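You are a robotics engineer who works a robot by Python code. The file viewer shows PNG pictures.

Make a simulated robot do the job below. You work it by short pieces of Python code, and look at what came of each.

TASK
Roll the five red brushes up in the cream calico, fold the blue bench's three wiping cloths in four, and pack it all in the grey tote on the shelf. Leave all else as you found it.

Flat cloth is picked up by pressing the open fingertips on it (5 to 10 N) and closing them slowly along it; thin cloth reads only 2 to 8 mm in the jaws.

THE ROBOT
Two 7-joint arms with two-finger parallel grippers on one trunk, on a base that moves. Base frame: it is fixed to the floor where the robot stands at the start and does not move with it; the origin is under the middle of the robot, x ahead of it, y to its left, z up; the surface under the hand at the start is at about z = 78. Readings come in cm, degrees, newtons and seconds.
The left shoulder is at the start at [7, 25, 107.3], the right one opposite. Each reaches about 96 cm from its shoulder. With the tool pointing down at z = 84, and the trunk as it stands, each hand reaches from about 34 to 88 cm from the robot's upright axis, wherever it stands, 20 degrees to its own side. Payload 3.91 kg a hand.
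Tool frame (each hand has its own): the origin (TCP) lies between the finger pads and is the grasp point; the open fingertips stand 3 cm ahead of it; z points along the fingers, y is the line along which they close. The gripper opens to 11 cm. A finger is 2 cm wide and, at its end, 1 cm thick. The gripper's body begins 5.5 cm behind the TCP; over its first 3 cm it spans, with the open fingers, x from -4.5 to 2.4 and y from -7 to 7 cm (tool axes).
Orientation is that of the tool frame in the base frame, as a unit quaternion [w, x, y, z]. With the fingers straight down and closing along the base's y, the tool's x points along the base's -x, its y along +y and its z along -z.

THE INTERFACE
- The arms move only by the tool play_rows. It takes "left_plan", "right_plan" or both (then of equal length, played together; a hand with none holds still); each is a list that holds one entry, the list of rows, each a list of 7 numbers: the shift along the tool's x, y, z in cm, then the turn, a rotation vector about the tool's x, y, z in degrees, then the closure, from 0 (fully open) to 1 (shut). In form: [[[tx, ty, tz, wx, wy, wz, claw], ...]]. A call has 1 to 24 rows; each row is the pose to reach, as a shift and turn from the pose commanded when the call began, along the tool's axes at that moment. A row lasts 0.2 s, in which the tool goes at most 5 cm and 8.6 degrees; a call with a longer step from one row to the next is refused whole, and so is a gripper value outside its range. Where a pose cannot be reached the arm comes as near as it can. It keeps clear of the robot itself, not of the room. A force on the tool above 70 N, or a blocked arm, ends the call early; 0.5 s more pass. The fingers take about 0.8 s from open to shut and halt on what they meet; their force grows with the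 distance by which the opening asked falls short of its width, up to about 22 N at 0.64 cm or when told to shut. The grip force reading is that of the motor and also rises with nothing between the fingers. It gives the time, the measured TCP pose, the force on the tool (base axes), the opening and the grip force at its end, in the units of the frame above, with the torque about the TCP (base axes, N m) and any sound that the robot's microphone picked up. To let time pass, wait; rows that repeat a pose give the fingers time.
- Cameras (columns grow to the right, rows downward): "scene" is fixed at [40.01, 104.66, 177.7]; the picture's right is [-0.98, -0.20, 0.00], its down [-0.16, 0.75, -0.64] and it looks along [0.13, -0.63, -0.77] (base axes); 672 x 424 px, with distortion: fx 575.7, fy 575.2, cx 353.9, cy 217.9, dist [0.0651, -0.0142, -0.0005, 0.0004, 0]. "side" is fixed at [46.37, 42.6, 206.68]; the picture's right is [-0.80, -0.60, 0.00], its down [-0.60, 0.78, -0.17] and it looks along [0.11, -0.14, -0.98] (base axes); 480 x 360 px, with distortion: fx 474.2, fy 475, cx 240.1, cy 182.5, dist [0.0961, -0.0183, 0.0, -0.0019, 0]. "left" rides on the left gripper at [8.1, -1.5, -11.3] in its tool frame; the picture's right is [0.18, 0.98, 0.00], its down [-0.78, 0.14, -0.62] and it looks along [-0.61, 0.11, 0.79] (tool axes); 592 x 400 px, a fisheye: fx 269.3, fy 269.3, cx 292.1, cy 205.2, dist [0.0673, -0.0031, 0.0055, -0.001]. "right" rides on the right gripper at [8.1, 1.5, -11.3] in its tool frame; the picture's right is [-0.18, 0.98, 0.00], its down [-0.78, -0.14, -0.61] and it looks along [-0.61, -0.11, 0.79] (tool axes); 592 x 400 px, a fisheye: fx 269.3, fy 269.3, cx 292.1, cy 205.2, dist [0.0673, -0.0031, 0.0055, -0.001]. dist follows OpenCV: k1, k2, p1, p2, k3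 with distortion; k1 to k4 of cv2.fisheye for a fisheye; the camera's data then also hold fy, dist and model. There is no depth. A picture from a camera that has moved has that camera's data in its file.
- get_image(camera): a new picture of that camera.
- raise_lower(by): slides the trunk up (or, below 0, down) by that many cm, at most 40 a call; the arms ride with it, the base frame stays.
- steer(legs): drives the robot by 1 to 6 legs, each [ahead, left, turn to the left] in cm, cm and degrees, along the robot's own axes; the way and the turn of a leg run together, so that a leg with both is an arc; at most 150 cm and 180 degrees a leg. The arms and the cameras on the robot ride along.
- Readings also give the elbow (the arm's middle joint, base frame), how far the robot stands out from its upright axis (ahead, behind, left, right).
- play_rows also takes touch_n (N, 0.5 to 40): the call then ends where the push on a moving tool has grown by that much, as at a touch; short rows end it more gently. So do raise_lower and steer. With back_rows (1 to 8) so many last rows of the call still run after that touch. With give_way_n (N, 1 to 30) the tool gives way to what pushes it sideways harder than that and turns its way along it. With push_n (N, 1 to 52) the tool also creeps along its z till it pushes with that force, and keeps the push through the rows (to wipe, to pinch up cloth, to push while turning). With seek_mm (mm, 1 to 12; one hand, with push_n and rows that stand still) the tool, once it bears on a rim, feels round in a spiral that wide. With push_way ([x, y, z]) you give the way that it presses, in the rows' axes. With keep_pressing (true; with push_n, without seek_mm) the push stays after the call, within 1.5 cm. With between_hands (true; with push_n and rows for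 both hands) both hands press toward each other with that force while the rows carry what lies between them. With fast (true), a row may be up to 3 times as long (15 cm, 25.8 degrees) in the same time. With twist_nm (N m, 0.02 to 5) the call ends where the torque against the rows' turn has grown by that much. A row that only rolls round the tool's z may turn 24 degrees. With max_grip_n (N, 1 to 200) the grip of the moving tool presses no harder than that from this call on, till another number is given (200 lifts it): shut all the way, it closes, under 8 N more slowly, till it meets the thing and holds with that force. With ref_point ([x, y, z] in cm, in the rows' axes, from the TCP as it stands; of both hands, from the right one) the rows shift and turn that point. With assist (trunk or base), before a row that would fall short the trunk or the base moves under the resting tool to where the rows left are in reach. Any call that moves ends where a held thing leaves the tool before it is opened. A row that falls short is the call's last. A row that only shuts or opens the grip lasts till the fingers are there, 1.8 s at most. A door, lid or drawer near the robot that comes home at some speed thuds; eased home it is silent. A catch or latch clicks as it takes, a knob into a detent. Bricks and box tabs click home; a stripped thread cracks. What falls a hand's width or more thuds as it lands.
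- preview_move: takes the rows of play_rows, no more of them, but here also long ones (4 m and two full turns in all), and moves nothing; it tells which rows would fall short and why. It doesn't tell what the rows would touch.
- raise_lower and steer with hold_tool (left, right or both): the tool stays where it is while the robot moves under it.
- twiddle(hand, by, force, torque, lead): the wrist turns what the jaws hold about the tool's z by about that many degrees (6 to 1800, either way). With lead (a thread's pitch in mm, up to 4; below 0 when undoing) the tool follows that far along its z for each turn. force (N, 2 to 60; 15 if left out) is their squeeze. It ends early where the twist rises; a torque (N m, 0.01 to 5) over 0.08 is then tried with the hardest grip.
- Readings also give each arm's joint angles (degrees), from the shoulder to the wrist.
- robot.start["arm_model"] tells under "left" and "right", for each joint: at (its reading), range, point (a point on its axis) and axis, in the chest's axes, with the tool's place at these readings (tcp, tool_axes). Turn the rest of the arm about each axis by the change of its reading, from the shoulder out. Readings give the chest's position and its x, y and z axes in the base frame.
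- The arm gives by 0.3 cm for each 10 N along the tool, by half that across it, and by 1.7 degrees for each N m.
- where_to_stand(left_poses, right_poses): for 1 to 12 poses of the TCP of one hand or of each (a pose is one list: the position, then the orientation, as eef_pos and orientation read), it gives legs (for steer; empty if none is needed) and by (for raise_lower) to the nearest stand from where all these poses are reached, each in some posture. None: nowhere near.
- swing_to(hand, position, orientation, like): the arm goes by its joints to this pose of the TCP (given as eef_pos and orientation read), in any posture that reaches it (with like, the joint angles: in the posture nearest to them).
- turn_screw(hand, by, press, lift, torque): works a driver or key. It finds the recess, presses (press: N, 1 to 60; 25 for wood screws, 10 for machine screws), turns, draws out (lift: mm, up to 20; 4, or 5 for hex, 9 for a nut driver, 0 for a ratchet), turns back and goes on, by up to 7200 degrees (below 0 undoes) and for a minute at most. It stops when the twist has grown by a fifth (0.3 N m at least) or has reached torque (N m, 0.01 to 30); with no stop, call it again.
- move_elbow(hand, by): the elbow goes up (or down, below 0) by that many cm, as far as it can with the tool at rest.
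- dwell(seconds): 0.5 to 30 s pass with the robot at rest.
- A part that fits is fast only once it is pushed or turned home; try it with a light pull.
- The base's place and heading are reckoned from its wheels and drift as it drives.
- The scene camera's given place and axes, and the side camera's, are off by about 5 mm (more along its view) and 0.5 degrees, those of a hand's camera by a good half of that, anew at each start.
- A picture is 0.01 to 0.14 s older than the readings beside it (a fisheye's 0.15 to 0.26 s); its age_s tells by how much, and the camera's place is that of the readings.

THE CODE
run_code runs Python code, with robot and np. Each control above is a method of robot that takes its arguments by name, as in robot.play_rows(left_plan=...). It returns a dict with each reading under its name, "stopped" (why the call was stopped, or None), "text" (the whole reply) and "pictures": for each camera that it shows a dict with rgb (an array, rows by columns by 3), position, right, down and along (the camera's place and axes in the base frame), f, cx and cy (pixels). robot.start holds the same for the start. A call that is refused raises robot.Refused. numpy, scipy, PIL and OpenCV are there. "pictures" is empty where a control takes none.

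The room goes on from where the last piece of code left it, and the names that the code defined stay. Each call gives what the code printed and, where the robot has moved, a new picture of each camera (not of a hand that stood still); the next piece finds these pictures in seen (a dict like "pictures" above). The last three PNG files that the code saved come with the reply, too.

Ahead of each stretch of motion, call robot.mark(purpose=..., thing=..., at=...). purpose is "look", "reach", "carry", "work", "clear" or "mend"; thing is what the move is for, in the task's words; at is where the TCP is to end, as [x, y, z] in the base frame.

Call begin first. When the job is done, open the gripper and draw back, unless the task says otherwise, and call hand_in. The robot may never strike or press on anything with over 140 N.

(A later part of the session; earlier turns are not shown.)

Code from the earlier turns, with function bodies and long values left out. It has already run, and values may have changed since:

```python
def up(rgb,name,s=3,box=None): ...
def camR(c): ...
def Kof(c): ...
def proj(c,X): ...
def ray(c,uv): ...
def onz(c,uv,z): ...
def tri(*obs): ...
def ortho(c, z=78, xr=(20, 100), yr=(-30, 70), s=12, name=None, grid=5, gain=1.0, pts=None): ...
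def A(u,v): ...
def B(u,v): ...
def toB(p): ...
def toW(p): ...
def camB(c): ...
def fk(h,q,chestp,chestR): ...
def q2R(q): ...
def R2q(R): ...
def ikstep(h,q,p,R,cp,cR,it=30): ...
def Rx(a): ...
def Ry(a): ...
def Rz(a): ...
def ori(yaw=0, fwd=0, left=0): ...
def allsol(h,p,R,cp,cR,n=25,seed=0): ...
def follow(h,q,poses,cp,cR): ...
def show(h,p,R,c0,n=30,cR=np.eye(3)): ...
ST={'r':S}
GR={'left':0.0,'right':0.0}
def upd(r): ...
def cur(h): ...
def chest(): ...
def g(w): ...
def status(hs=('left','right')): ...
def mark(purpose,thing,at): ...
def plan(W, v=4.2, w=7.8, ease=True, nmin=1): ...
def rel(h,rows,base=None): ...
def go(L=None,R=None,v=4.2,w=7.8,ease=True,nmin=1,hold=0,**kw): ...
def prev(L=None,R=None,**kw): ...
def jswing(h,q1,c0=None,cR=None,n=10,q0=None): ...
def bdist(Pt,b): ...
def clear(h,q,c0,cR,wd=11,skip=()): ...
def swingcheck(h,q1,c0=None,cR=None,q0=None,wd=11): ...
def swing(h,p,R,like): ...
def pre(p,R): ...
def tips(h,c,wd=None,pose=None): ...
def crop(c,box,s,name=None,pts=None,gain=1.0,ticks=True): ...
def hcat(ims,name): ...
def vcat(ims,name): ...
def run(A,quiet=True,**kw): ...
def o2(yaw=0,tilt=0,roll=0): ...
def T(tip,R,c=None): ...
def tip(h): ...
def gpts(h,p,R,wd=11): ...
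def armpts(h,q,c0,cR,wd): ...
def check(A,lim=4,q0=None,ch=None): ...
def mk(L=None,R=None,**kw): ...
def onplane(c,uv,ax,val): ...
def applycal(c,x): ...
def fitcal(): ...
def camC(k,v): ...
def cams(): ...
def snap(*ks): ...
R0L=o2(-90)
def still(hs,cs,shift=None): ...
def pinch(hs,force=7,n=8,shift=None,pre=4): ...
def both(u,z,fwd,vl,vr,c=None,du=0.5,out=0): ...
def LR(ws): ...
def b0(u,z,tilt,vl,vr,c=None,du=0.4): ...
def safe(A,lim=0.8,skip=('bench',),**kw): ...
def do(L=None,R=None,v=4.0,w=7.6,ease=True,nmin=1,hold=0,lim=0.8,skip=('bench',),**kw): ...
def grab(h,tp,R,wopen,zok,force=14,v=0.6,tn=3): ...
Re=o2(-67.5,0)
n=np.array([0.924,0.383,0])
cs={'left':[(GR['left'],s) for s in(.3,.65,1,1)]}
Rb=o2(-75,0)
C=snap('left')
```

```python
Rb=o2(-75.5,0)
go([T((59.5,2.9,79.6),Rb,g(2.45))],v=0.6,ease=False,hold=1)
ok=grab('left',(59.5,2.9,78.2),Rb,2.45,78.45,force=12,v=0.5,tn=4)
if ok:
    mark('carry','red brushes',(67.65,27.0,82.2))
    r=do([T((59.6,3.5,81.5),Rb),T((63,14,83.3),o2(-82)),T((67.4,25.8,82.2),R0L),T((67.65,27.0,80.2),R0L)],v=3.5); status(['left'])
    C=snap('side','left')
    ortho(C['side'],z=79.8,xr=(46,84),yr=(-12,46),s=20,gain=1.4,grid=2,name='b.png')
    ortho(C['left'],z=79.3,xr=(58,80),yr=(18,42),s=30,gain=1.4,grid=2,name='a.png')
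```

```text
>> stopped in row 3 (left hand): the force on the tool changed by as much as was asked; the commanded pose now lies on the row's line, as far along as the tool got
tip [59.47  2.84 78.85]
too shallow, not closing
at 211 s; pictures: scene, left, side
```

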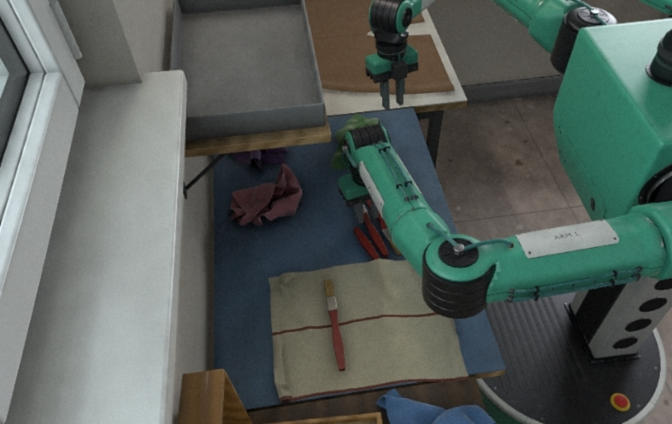

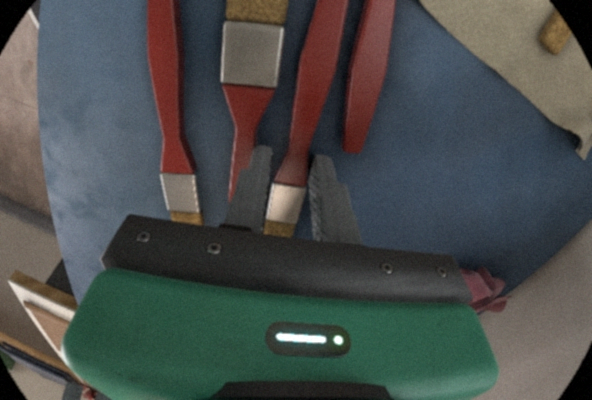

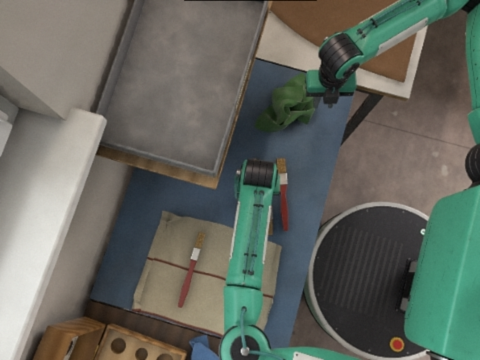

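```python
nb=np.array([0.968,0.25,0])
cs={'left':[(g(2.45),0),(g(3.1),.33),(g(3.8),.66),(g(4.4),1),(g(4.4),1)]}
run(still(['left'],cs,{'left':-0.3*nb}),push_n=3.5,max_grip_n=200); print(tip('left'))
go([T((59.35,2.85,79.35),Rb),T((59.35,2.85,79.35),Rb,g(2.9))],v=0.6,ease=False,hold=1)
ok=grab('left',(59.35,2.85,77.95),Rb,2.9,78.25,force=12,v=0.5,tn=3)
if ok:
    mark('carry','red brushes',(67.6,27.0,82.2))
    r=do([T((59.6,3.5,81.5),Rb),T((63,14,83.3),o2(-82)),T((67.4,25.8,82.2),R0L),T((67.6,27.0,80.2),R0L)],v=3.5); status(['left'])
    C=snap('side','left')
    ortho(C['side'],z=79.8,xr=(46,84),yr=(-12,46),s=20,gain=1.4,grid=2,name='b.png')
    ortho(C['left'],z=79.3,xr=(58,80),yr=(18,42),s=30,gain=1.4,grid=2,name='a.png')
```

```text
[59.29  2.78 78.78]
  >> stopped in row 3 (left hand): the force on the tool changed by as much as was asked; the commanded pose now lies on the row's line, as far along as the tool got
tip [59.3   2.86 78.83]
too shallow, not closing
at 214 s; pictures: scene, left, side
```

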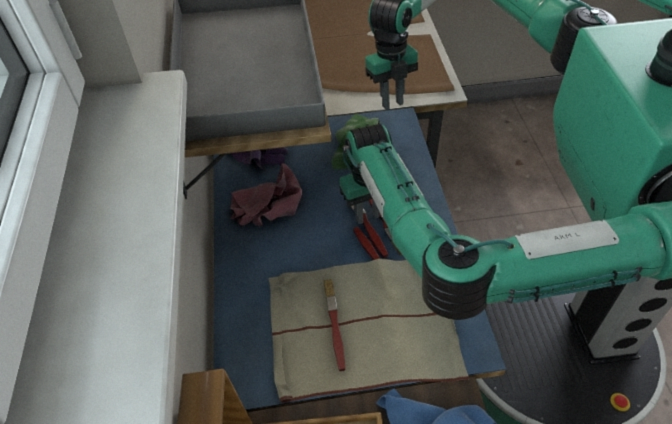

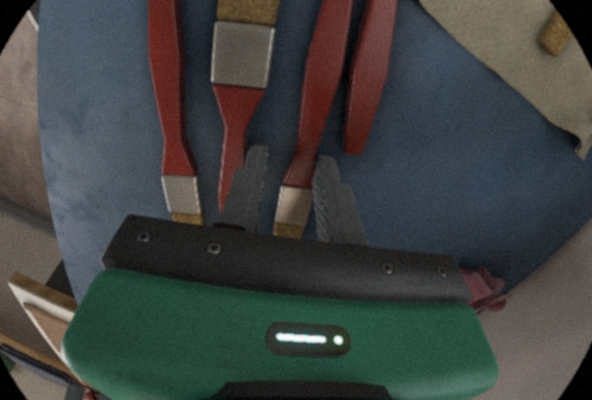

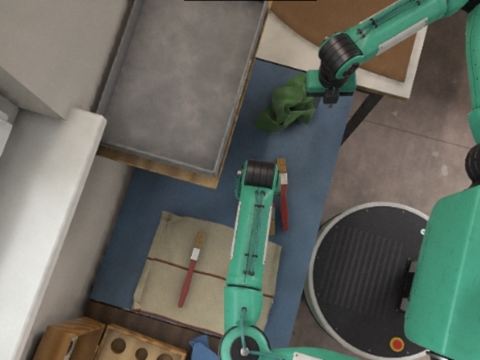

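```python
def foot(h,wd=None,pose=None):
    p,R=pose or cur(h); wd=ST['r'][h+'_gripper_width'] if wd is None else wd
    return np.array([(x,s*(wd/2+t),3) for s in(-1,1) for t in(0,1) for x in(-1,1)])@R.T+p
C=snap('left')
ortho(C['left'],z=78.85,xr=(48,66),yr=(-6,16),s=45,gain=1.6,grid=1,name='a.png',pts=foot('left'))
status(['left']); print(ST['r']['left_moment'])
```

```text
left p [59.28  2.86 81.83] z [ 0.  0. -1.] x [-0.25  0.97  0.  ] w 2.9 gf 0.0 F [ 0.  -0.2  0. ] q [ 89   6 -98  88  88 -82   7] elb [ 52.  39. 106.]
t 214.4 stopped stopped in row 3 (left hand): the force on the tool changed by as much as was asked; the commanded pose now lies on the row's line, as far along as the tool got chest [  5.2  11.6 107.8]
[0.01, 0.01, 0.01]
at 214 s; pictures: a.png
```

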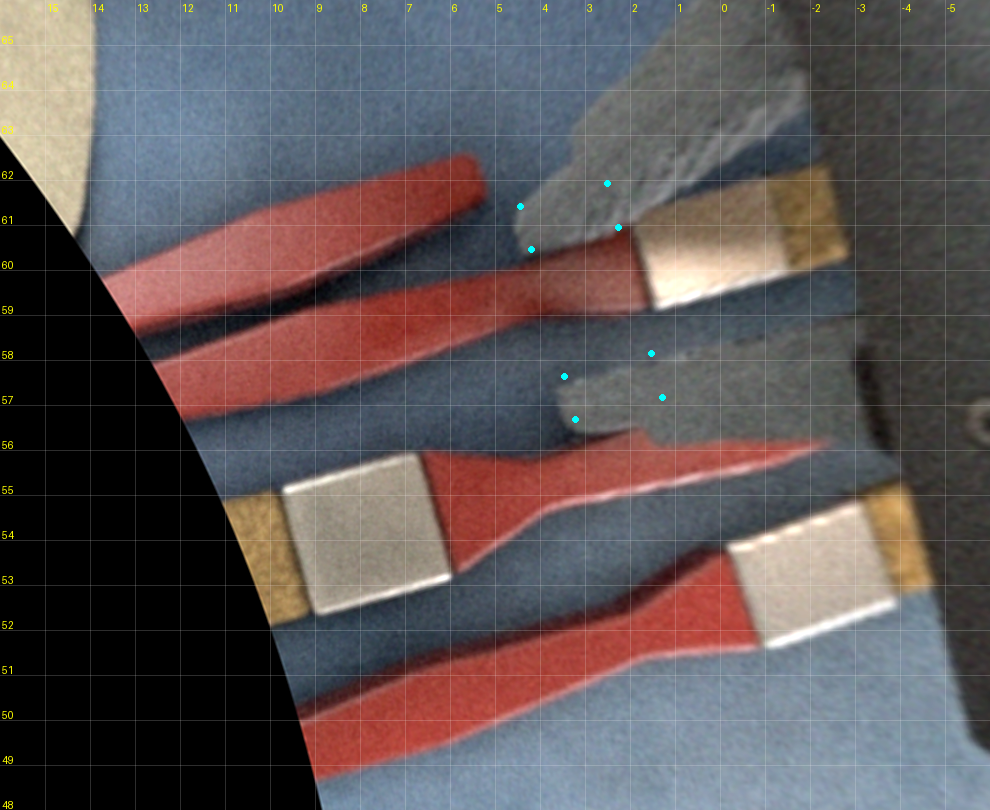

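```python
go([T((59.75,2.8,79.15),Rb)],v=0.5,ease=False)
ok=grab('left',(59.75,2.8,77.95),Rb,2.9,78.25,force=12,v=0.5,tn=3)
if ok:
    mark('carry','red brushes',(67.6,27.0,82.2))
    r=do([T((59.8,3.5,81.5),Rb),T((63,14,83.3),o2(-82)),T((67.4,25.8,82.2),R0L),T((67.6,27.0,80.2),R0L)],v=3.5); status(['left'])
    C=snap('side','left')
    ortho(C['side'],z=79.8,xr=(46,84),yr=(-12,46),s=20,gain=1.4,grid=2,name='b.png')
    ortho(C['left'],z=79.3,xr=(58,80),yr=(18,42),s=30,gain=1.4,grid=2,name='a.png')
```

```text
>> stopped in row 3 (left hand): the force on the tool changed by as much as was asked; the commanded pose now lies on the row's line, as far along as the tool got
tip [59.75  2.82 78.85]
too shallow, not closing
at 216 s; pictures: scene, left, side
```

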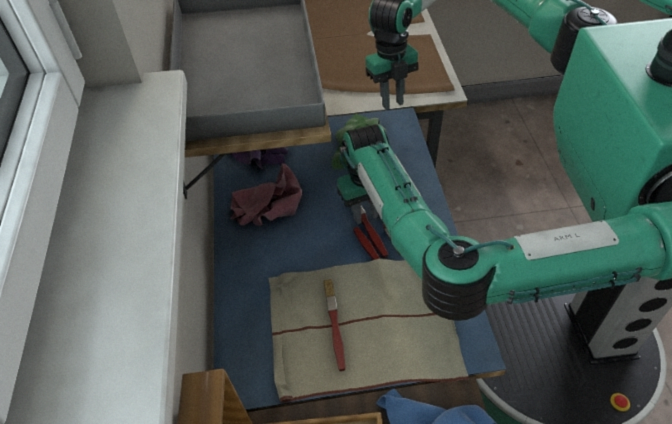

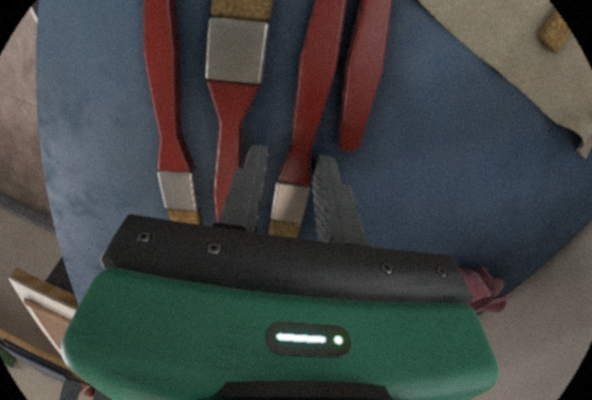

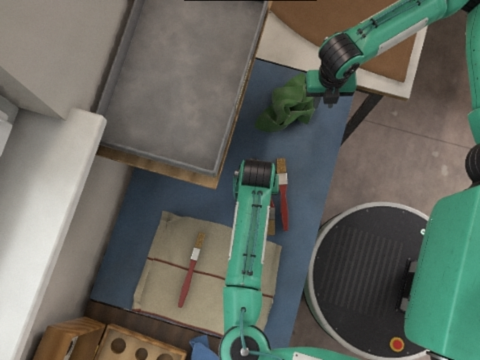

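```python
m0=toB(ST['r']['left_moment'])
r=run(still(['left'],{'left':[(GR['left'],0)]*4}),push_n=6); F=toB(r['left_force']); M=toB(r['left_moment'])-m0
print(tip('left'),F,M,'contact offset (u,v) cm:',(-M[1]/F[2]*100+3*F[0]/F[2]*-1).round(1),(M[0]/F[2]*100-3*F[1]/F[2]).round(1))
C=snap('left')
ortho(C['left'],z=78.85,xr=(48,66),yr=(-6,16),s=45,gain=1.6,grid=1,name='a.png',pts=foot('left'))
```

```text
[59.76  2.81 78.81] [-0.41  0.04  6.3 ] [-0.   -0.09  0.01] contact offset (u,v) cm: 1.7 -0.1
at 217 s; pictures: scene, side, a.png
```

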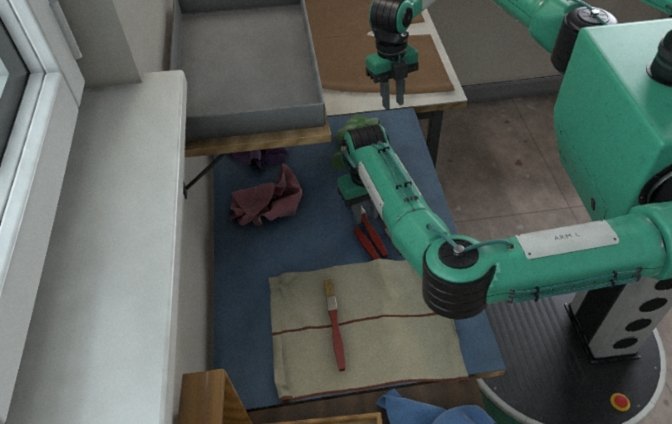

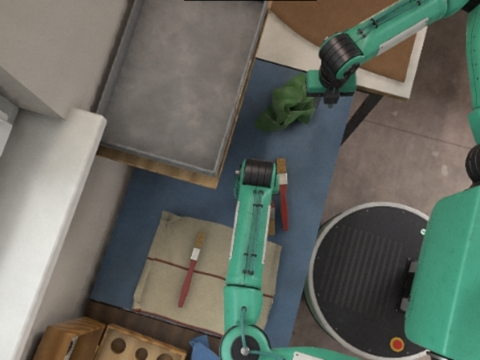

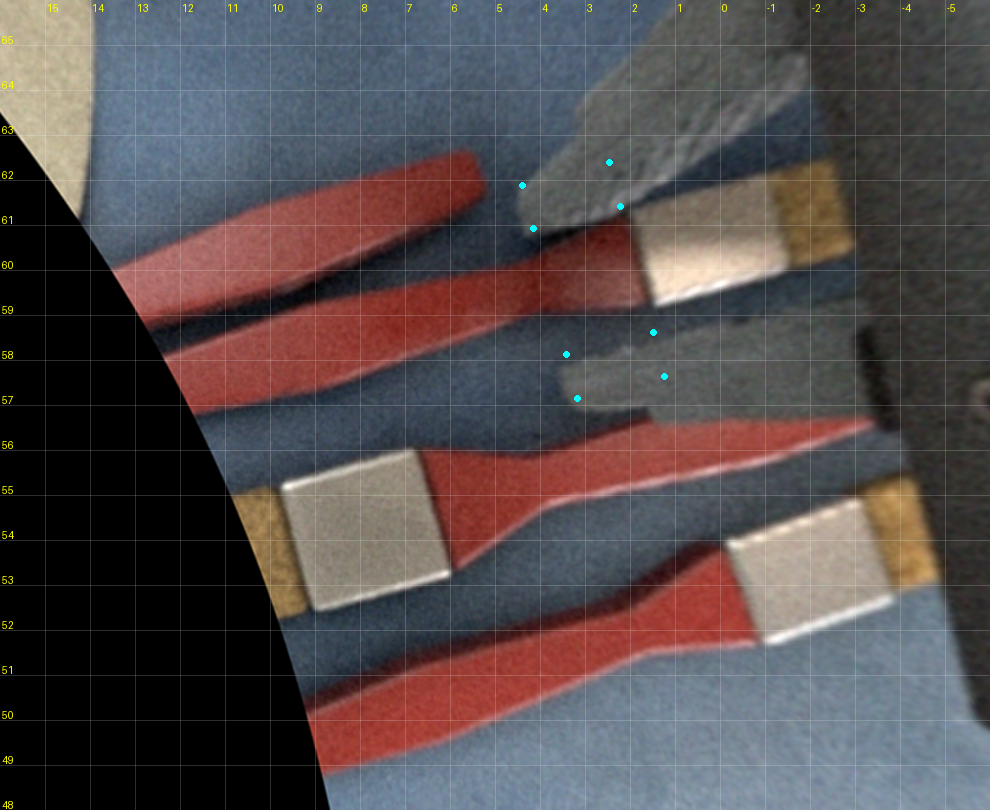

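```python
go([T((59.9,2.85,79.25),Rb),T((60.0,2.87,79.25),Rb,g(3.35))],v=0.5,ease=False,hold=1)
ok=grab('left',(60.0,2.87,77.95),Rb,3.35,78.25,force=12,v=0.5,tn=3)
if ok:
    mark('carry','red brushes',(67.6,27.0,82.2))
    r=do([T((60,3.5,81.5),Rb),T((63,14,83.3),o2(-82)),T((67.4,25.8,82.2),R0L),T((67.6,27.0,80.2),R0L)],v=3.5); status(['left'])
    C=snap('side','left')
    ortho(C['side'],z=79.8,xr=(46,84),yr=(-12,46),s=20,gain=1.4,grid=2,name='b.png')
    ortho(C['left'],z=79.3,xr=(58,80),yr=(18,42),s=30,gain=1.4,grid=2,name='a.png')
```

```text
tip [60.    2.86 77.93]
left p [59.99  2.92 80.93] z [ 0. -0. -1.] x [-0.25  0.97 -0.  ] w 2.1 gf 10.7 F [-0.5 -0.5  0.4] q [ 88   6 -98  87  88 -81   6] elb [ 52.  39. 106.]
t 220.7 stopped None chest [  5.2  11.6 107.8]
OK rows 10 arm-arm 17.9 {('left', 'shelf'): (0.8, 3, 30)} [] [] {'left': [89, 34, -97, 91, 89, -82, -32]}
left p [67.59 27.02 83.13] z [-0.   -0.01 -1.  ] x [-0.    1.   -0.01] w 2.1 gf 11.1 F [-0.1  0.  -0.1] q [ 90  34 -97  92  90 -82 -32] elb [ 46.  57. 107.]
t 223.3 stopped None chest [  5.2  11.6 107.6]
at 223 s; pictures: scene, left, side, b.png, a.png
```

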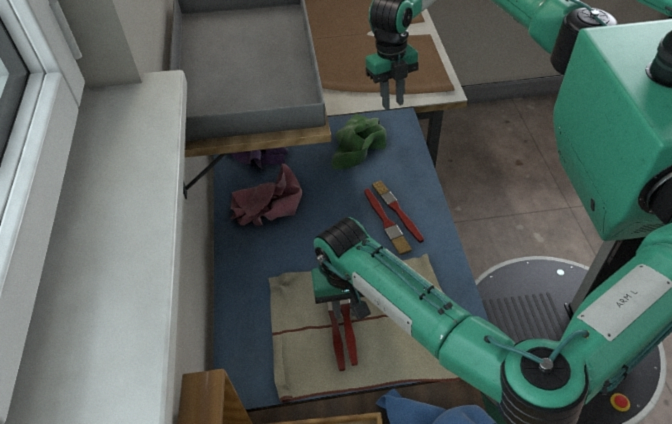

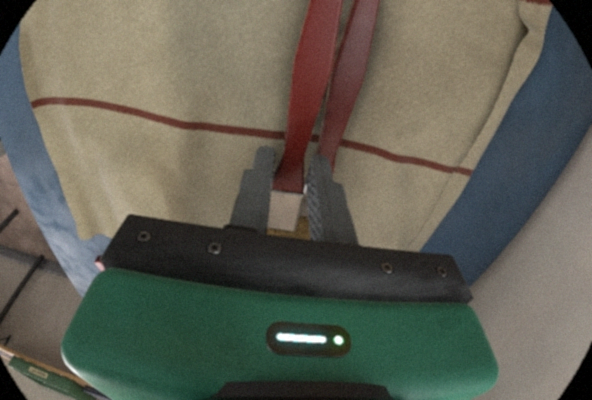

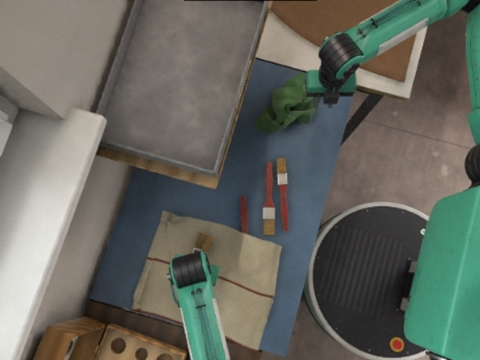

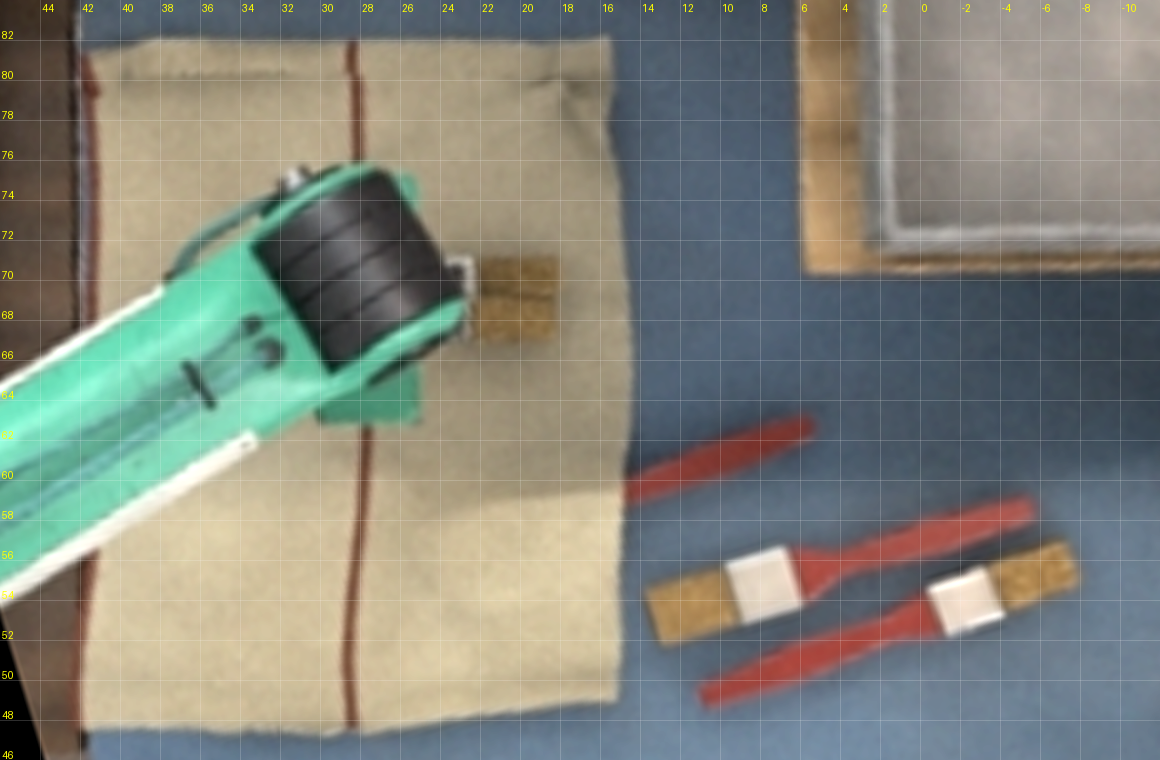

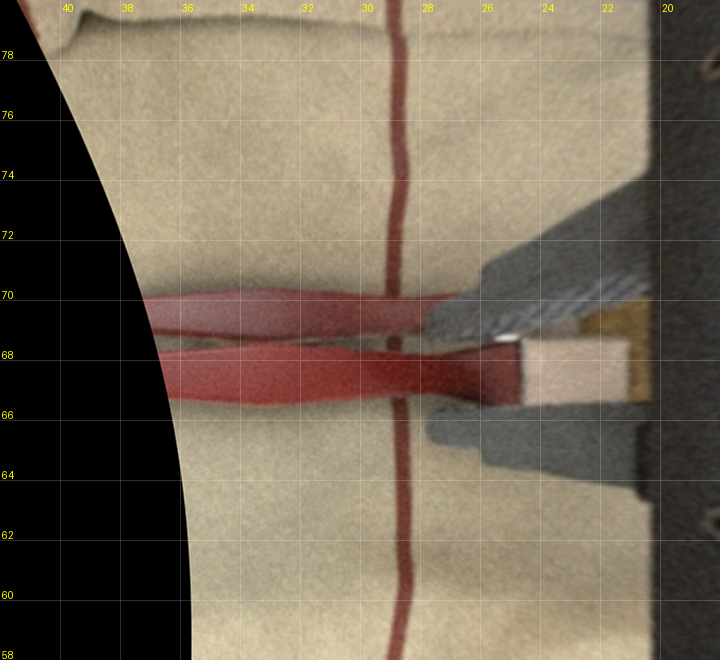

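```python
go([T((67.4,27.0,78.9),R0L)],v=0.5,touch_n=2,ease=False); print(tip('left'))
mark('clear','red brushes',(67,26,85))
go([(None,None,g(3.0))],ease=False,hold=1)
Ra=o2(-70.5,0)
mark('mend','red brushes',(59.9,11.2,81))
do([T((67.2,26.6,81.5),R0L),T((62,16,82.3),o2(-78),g(4.2)),T((59.9,11.2,80.0),Ra)],v=3.5)
C=snap('left')
ortho(C['left'],z=78.9,xr=(50,72),yr=(0,24),s=36,gain=1.6,grid=1,name='a.png',pts=foot('left'))
```

```text
[67.41 27.   78.9 ]
OK rows 7 arm-arm 25.7 {} [] [] {'left': [89, 18, -97, 96, 88, -82, 8]}
at 227 s; pictures: scene, left, side, a.png
```

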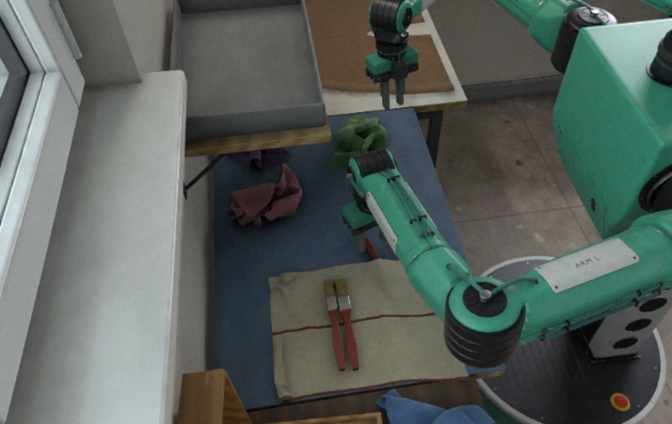

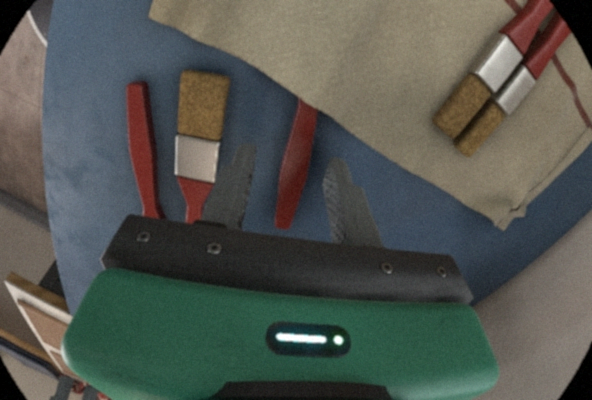

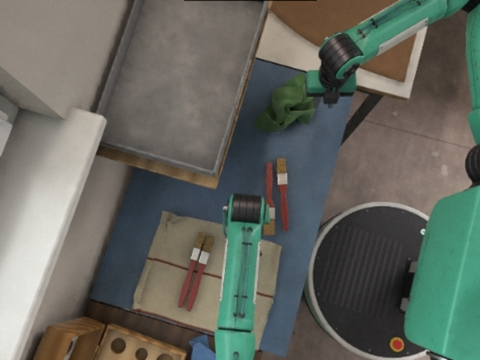

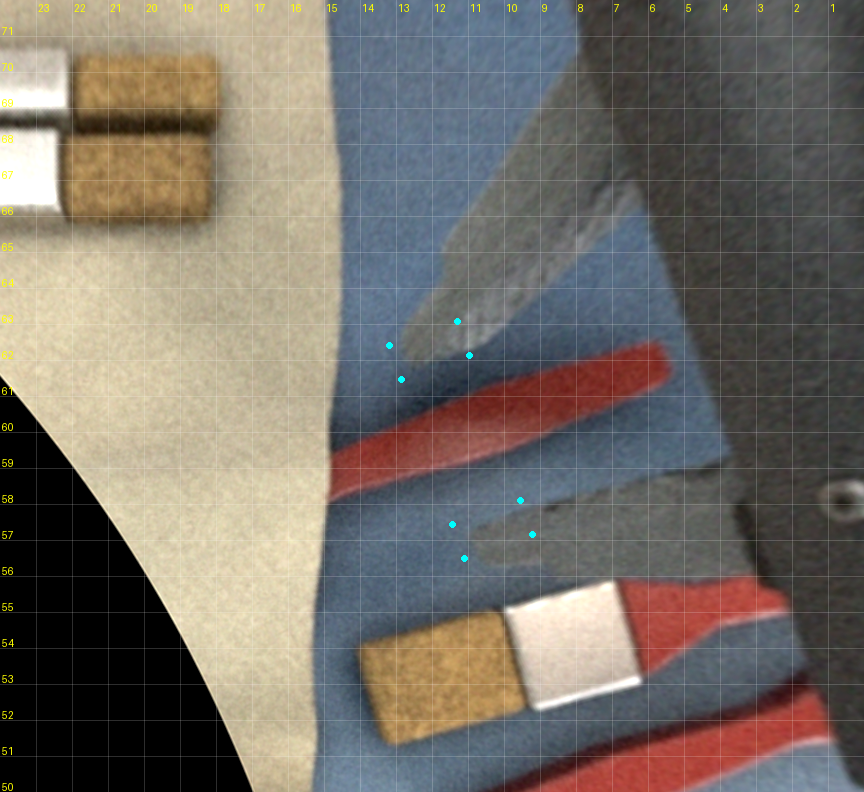

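```python
ok=grab('left',(60.05,11.1,78.05),Ra,4.0,78.3,force=12,v=0.8,tn=3)
if ok:
    mark('carry','red brushes',(64.75,24.4,82))
    r=do([T((60.1,10.9,78.3),Ra),T((63.0,2.5,78.5),Ra),T((63.2,1.0,79.6),Ra),T((61.5,4,81.6),o2(-73)),T((62,15,82.5),o2(-82)),T((64.5,23.4,81.8),R0L),T((64.75,24.4,80.0),R0L)],v=3.0,lim=0.5); status(['left'])
    C=snap('side','left')
    ortho(C['side'],z=79.8,xr=(46,84),yr=(-12,46),s=20,gain=1.4,grid=2,name='b.png')
    ortho(C['left'],z=79.3,xr=(58,80),yr=(14,38),s=30,gain=1.4,grid=2,name='a.png')
```

```text
tip [60.07 11.17 77.96]
left p [60.09 11.06 81.01] z [ 0.  0. -1.] x [-0.33  0.94  0.  ] w 1.99 gf 10.8 F [0.3 0.2 0.1] q [ 88  17 -98  96  86 -81   8] elb [ 51.  47. 106.]
t 230.3 stopped None chest [  5.2  11.6 107.8]
OK rows 14 arm-arm 17.5 {('left', 'shelf'): (1.6, 7, 30)} [] [] {'left': [89, 33, -97, 96, 88, -82, -27]}
left p [64.8  24.46 82.95] z [-0.01 -0.   -1.  ] x [-0.  1. -0.] w 1.99 gf 10.8 F [-0.1  0.  -0.2] q [ 90  33 -98  96  89 -82 -26] elb [ 47.  57. 107.]
t 233.5 stopped None chest [  5.2  11.6 107.7]
at 234 s; pictures: scene, left, side, b.png, a.png
```

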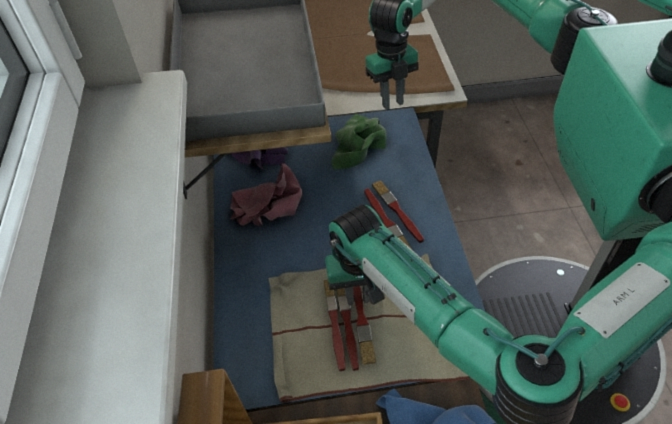

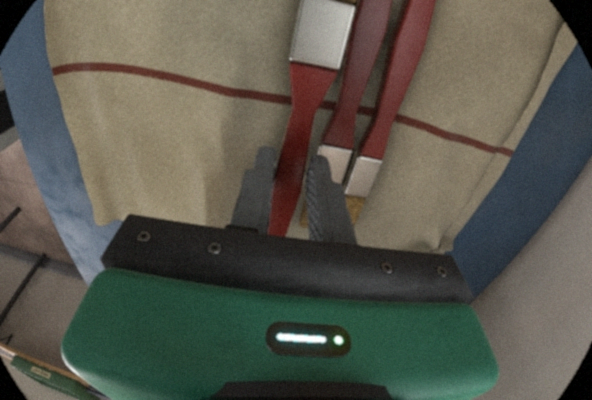

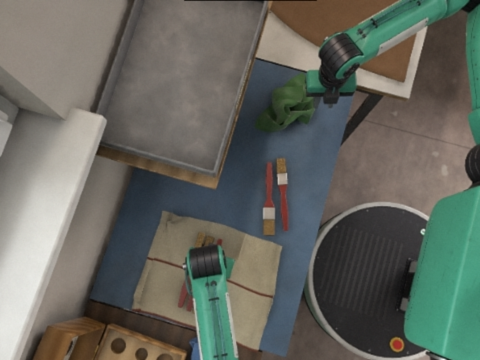

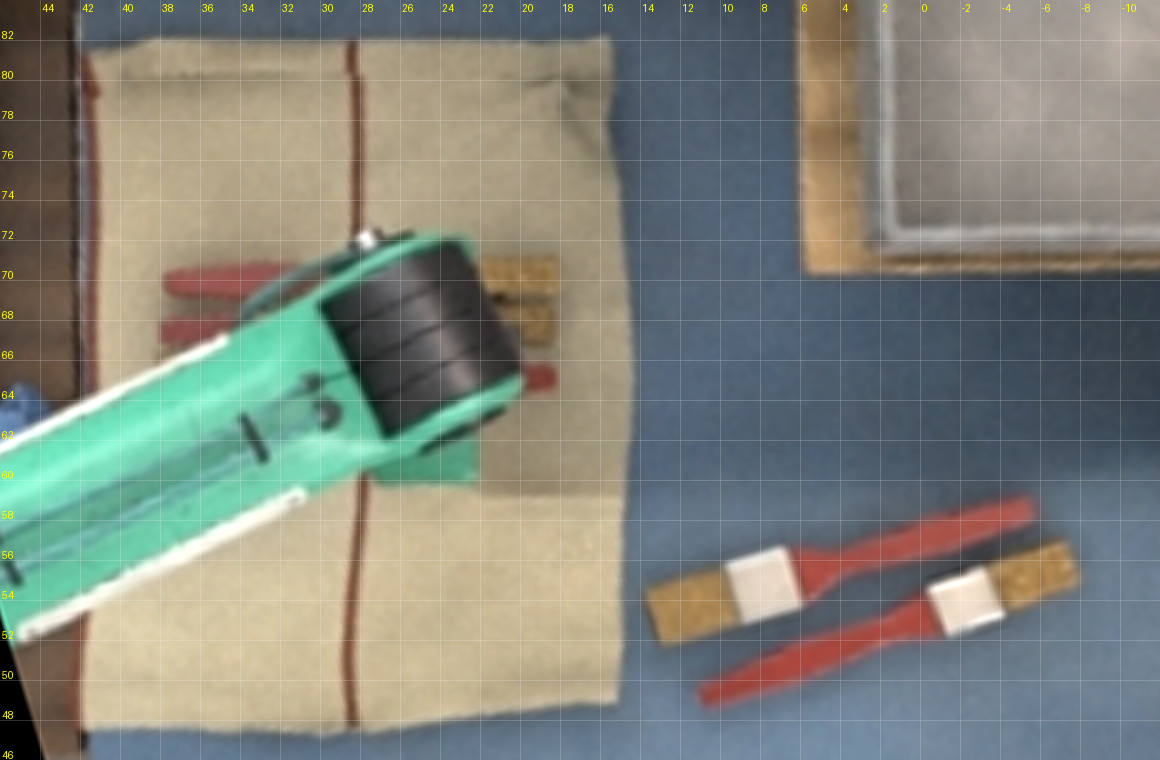

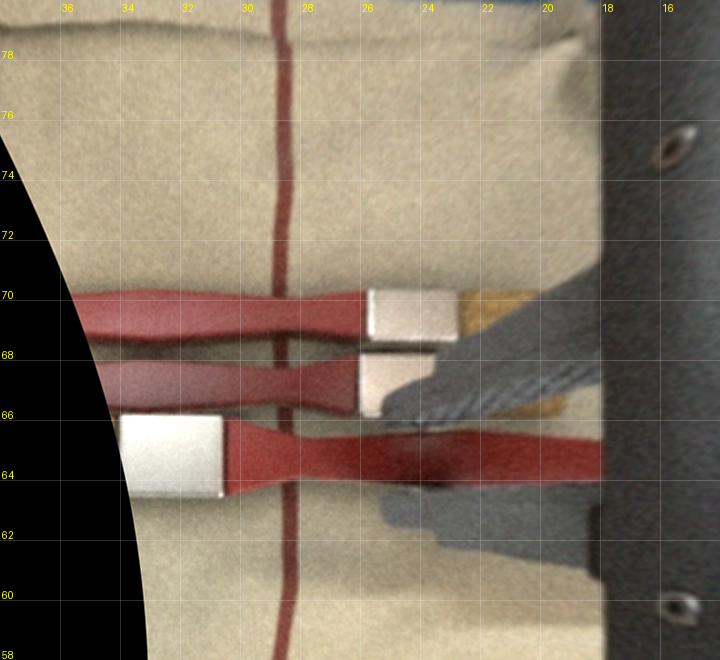

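```python
go([T((64.6,24.3,78.9),R0L)],v=0.5,touch_n=2,ease=False); print(tip('left'))
mark('clear','red brushes',(64,23,85))
go([(None,None,g(3.0))],ease=False,hold=1)
Re=o2(-69.5,0)
mark('mend','red brushes',(49.9,6.9,81))
do([T((64.4,24,81.3),R0L),T((55,13,82.3),o2(-77),g(3.4)),T((49.8,6.85,79.8),Re)],v=3.5)
C=snap('left')
ortho(C['left'],z=78.85,xr=(44,62),yr=(-4,18),s=45,gain=1.6,grid=1,name='a.png',pts=foot('left'))
```

```text
[64.55 24.33 78.87]
OK rows 9 arm-arm 20.3 {} [] [] {'left': [89, 13, -98, 108, 86, -83, 26]}
at 238 s; pictures: scene, left, side, a.png
```

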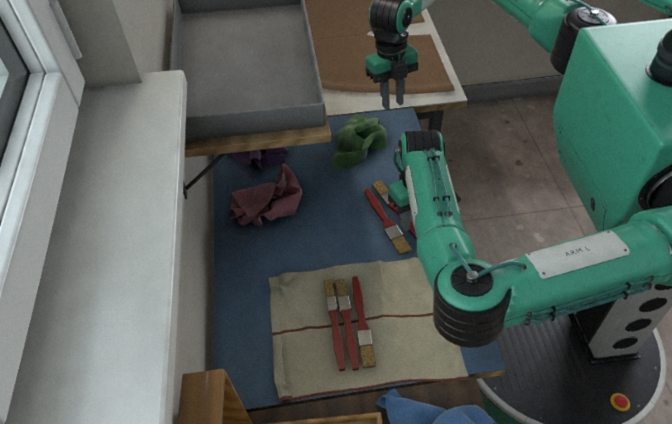

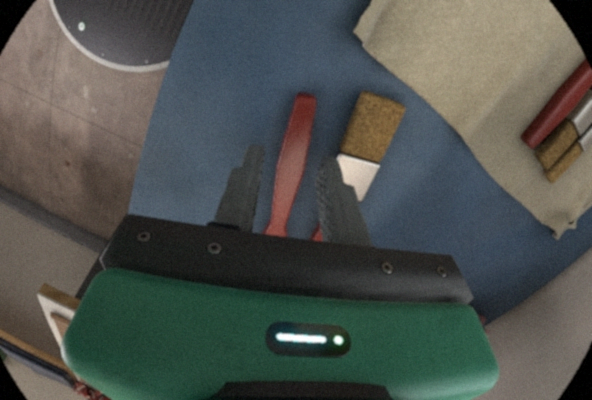

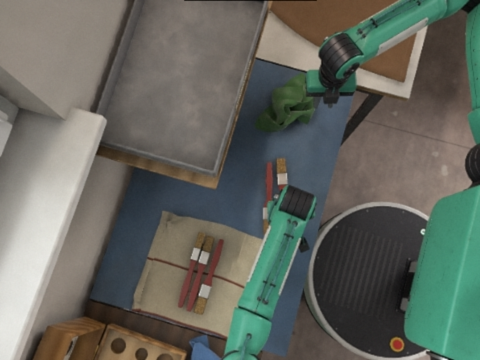

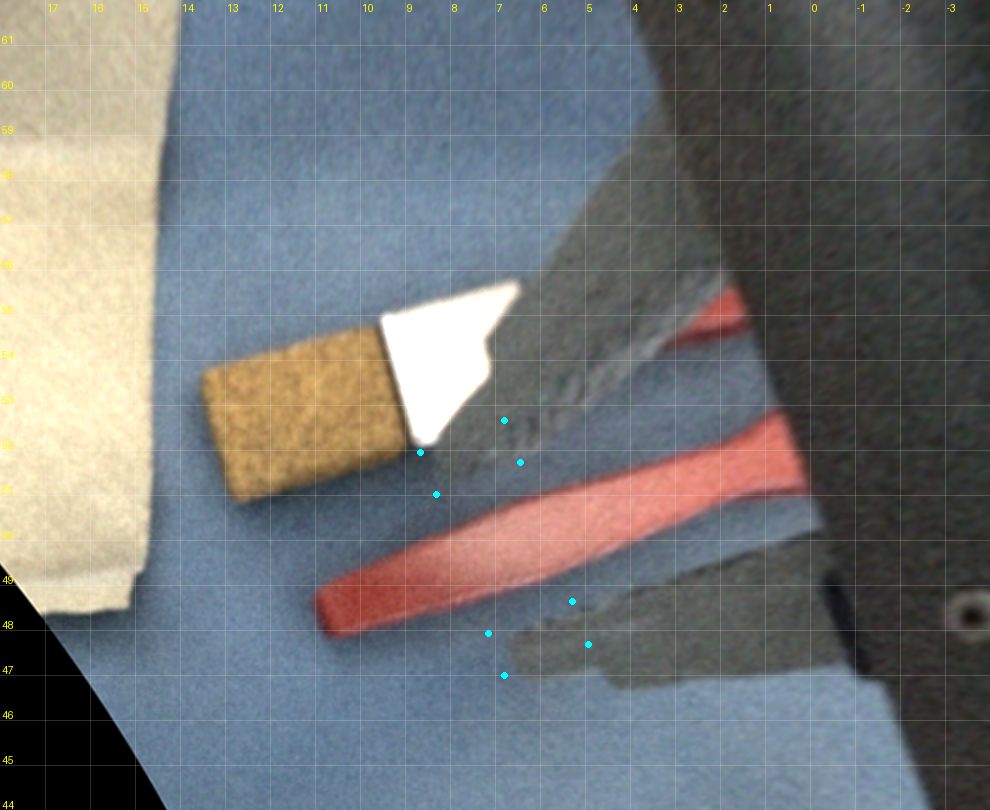

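```python
go([T((49.6,6.75,79.3),Re,g(3.0))],v=0.6,ease=False,hold=1)
ok=grab('left',(49.6,6.75,78.0),Re,3.0,78.3,force=12,v=0.7,tn=3)
if ok:
    mark('carry','red brushes',(64.75,33.75,82.4))
    r=do([T((49.8,7.3,81.5),Re),T((56,19,84),o2(-80)),T((64.2,32.5,82.7),R0L),T((64.75,33.75,80.3),R0L)],v=3.5)
    go([T((64.75,33.75,78.9),R0L)],v=0.5,touch_n=2,ease=False); print(tip('left')); status(['left'])
    C=snap('side','left')
    ortho(C['side'],z=79.8,xr=(46,84),yr=(-12,46),s=20,gain=1.4,grid=2,name='b.png')
    ortho(C['left'],z=79.8,xr=(58,80),yr=(22,44),s=30,gain=1.4,grid=2,name='a.png')
```

```text
tip [49.57  6.72 77.98]
left p [49.6   6.77 81.06] z [-0. -0. -1.] x [-0.35  0.94  0.  ] w 1.83 gf 10.1 F [-0.  -0.4  0.1] q [ 87  13 -99 108  85 -82  27] elb [ 51.  44. 106.]
t 241.3 stopped None chest [  5.1  11.5 107.7]
OK rows 12 arm-arm 20.5 {} [] [] {'left': [89, 44, -97, 99, 89, -82, -35]}
  >> stopped in row 3 (left hand): the force on the tool changed by as much as was asked; the commanded pose now lies on the row's line, as far along as the tool got
[64.8  33.72 79.11]
left p [64.8  33.73 82.11] z [-0. -0. -1.] x [ 0.  1. -0.] w 1.83 gf 10.2 F [ 0.3 -0.3  0.3] q [ 89  44 -98  99  88 -82 -34] elb [ 42.  63. 107.]
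t 245.7 stopped stopped in row 3 (left hand): the force on the tool changed by as much as was asked; the commanded pose now lies on the row's line, as far along as the tool got chest [  5.2  11.7 107.6]
at 246 s; pictures: scene, left, side, b.png, a.png
```

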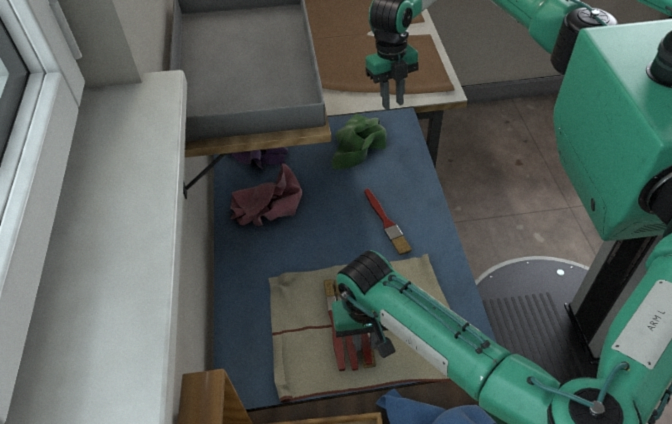

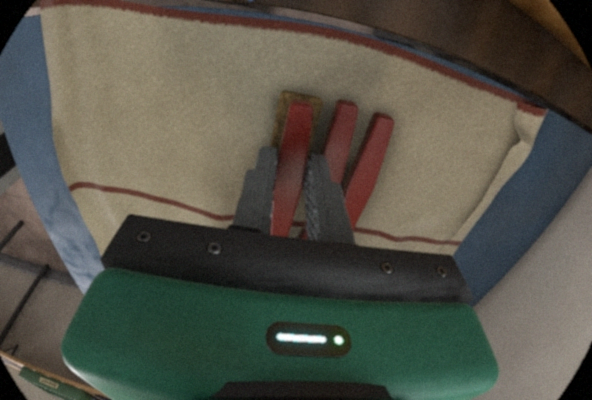

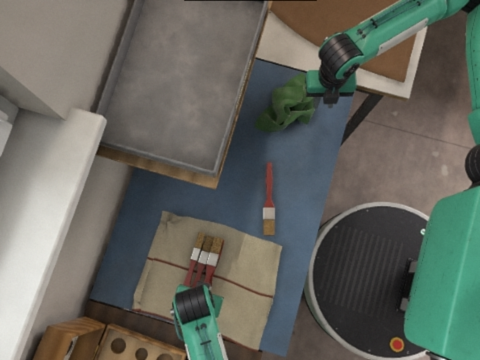

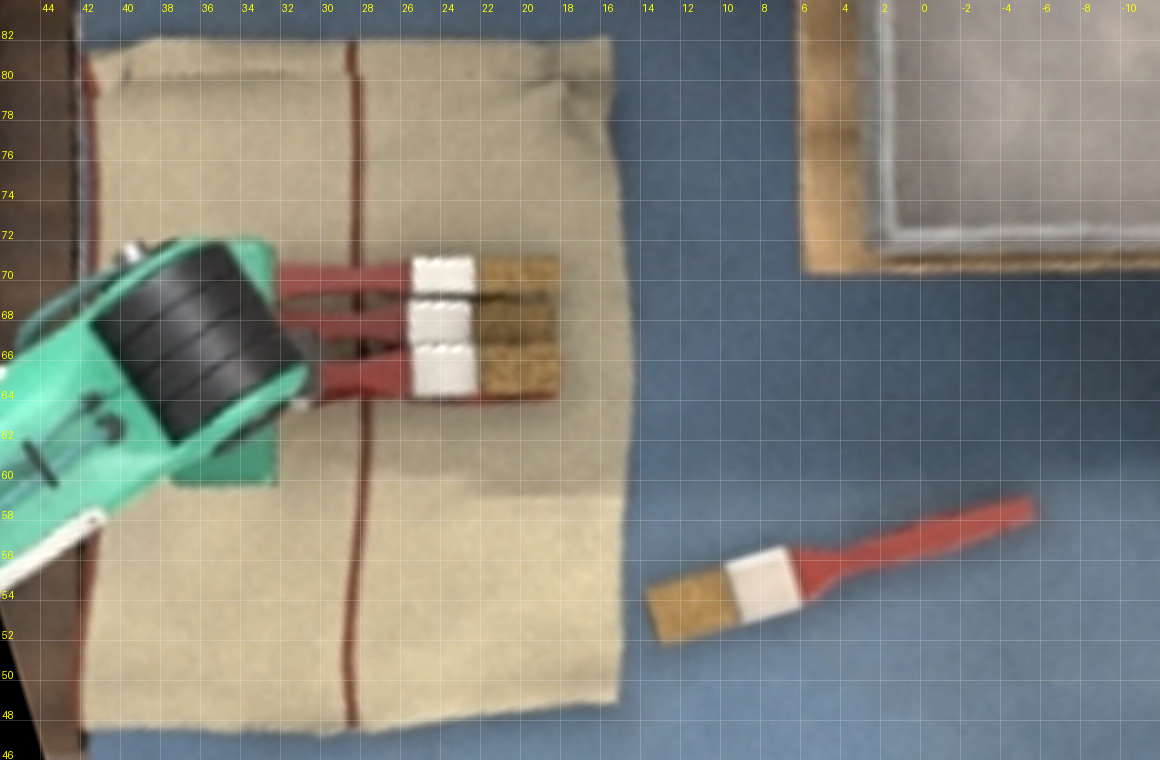

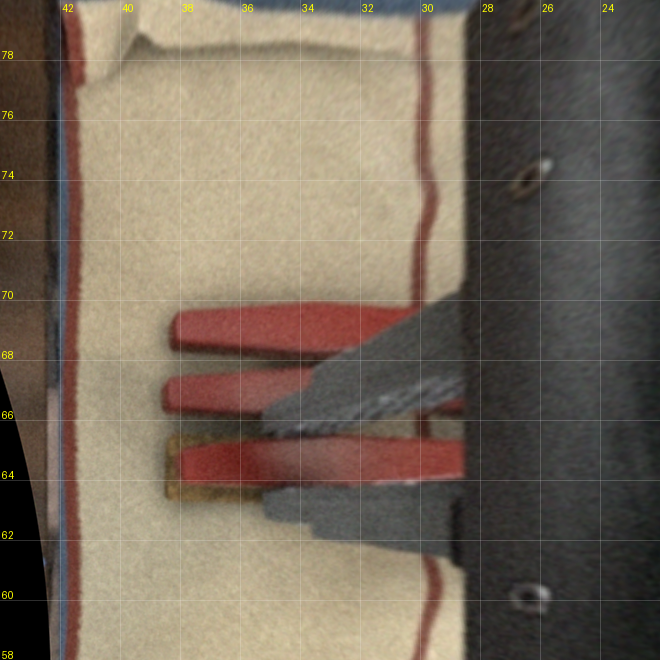

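```python
mark('clear','red brushes',(64,32,86))
go([(None,None,g(2.7))],ease=False,hold=1)
Rc=o2(-74,0)
mark('mend','red brushes',(55.3,3.9,81))
do([T((64.6,33.3,82.2),R0L),T((59,17,83.5),o2(-80),g(4.6)),T((55.5,4.7,81.5),Rc),T((55.3,3.9,79.5),Rc)],v=3.8)
ok=grab('left',(55.3,3.9,78.0),Rc,4.6,78.3,force=12,v=0.9,tn=3)
if ok:
    mark('carry','red brushes',(68.6,28.1,82.4))
    r=do([T((55.5,4.5,81.5),Rc),T((61,16,84),o2(-82)),T((68.2,27,82.8),R0L),T((68.6,28.1,80.7),R0L)],v=3.5)
    go([T((68.6,28.1,78.9),R0L)],v=0.5,touch_n=2,ease=False); print(tip('left')); status(['left'])
    C=snap('side','left')
    ortho(C['left'],z=80,xr=(58,80),yr=(18,42),s=30,gain=1.4,grid=2,name='a.png')
```

```text
OK rows 11 arm-arm 17.9 {} [] [] {'left': [88, 9, -97, 96, 88, -83, 14]}
tip [55.32  3.91 78.02]
left p [55.22  3.86 81.05] z [ 0.  0. -1.] x [-0.28  0.96  0.  ] w 2.73 gf 10.8 F [ 0.3 -0.  -0.2] q [ 87   8 -98  96  86 -82  14] elb [ 52.  41. 105.]
t 251.9 stopped None chest [  5.2  11.6 107.5]
OK rows 11 arm-arm 18.2 {('left', 'shelf'): (2.9, 4, 30)} [] [] {'left': [89, 34, -96, 90, 89, -84, -35]}
  >> stopped in row 4 (left hand): the force on the tool changed by as much as was asked; the commanded pose now lies on the row's line, as far along as the tool got
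[68.61 28.1  79.11]
left p [68.6  28.1  82.11] z [ 0. -0. -1.] x [ 0.  1. -0.] w 2.73 gf 9.9 F [ 0.2 -0.3  0.4] q [ 89  34 -97  90  89 -82 -34] elb [ 46.  58. 106.]
t 256.2 stopped stopped in row 4 (left hand): the force on the tool changed by as much as was asked; the commanded pose now lies on the row's line, as far along as the tool got chest [  5.2  11.7 107.4]
at 256 s; pictures: scene, left, side, a.png
```

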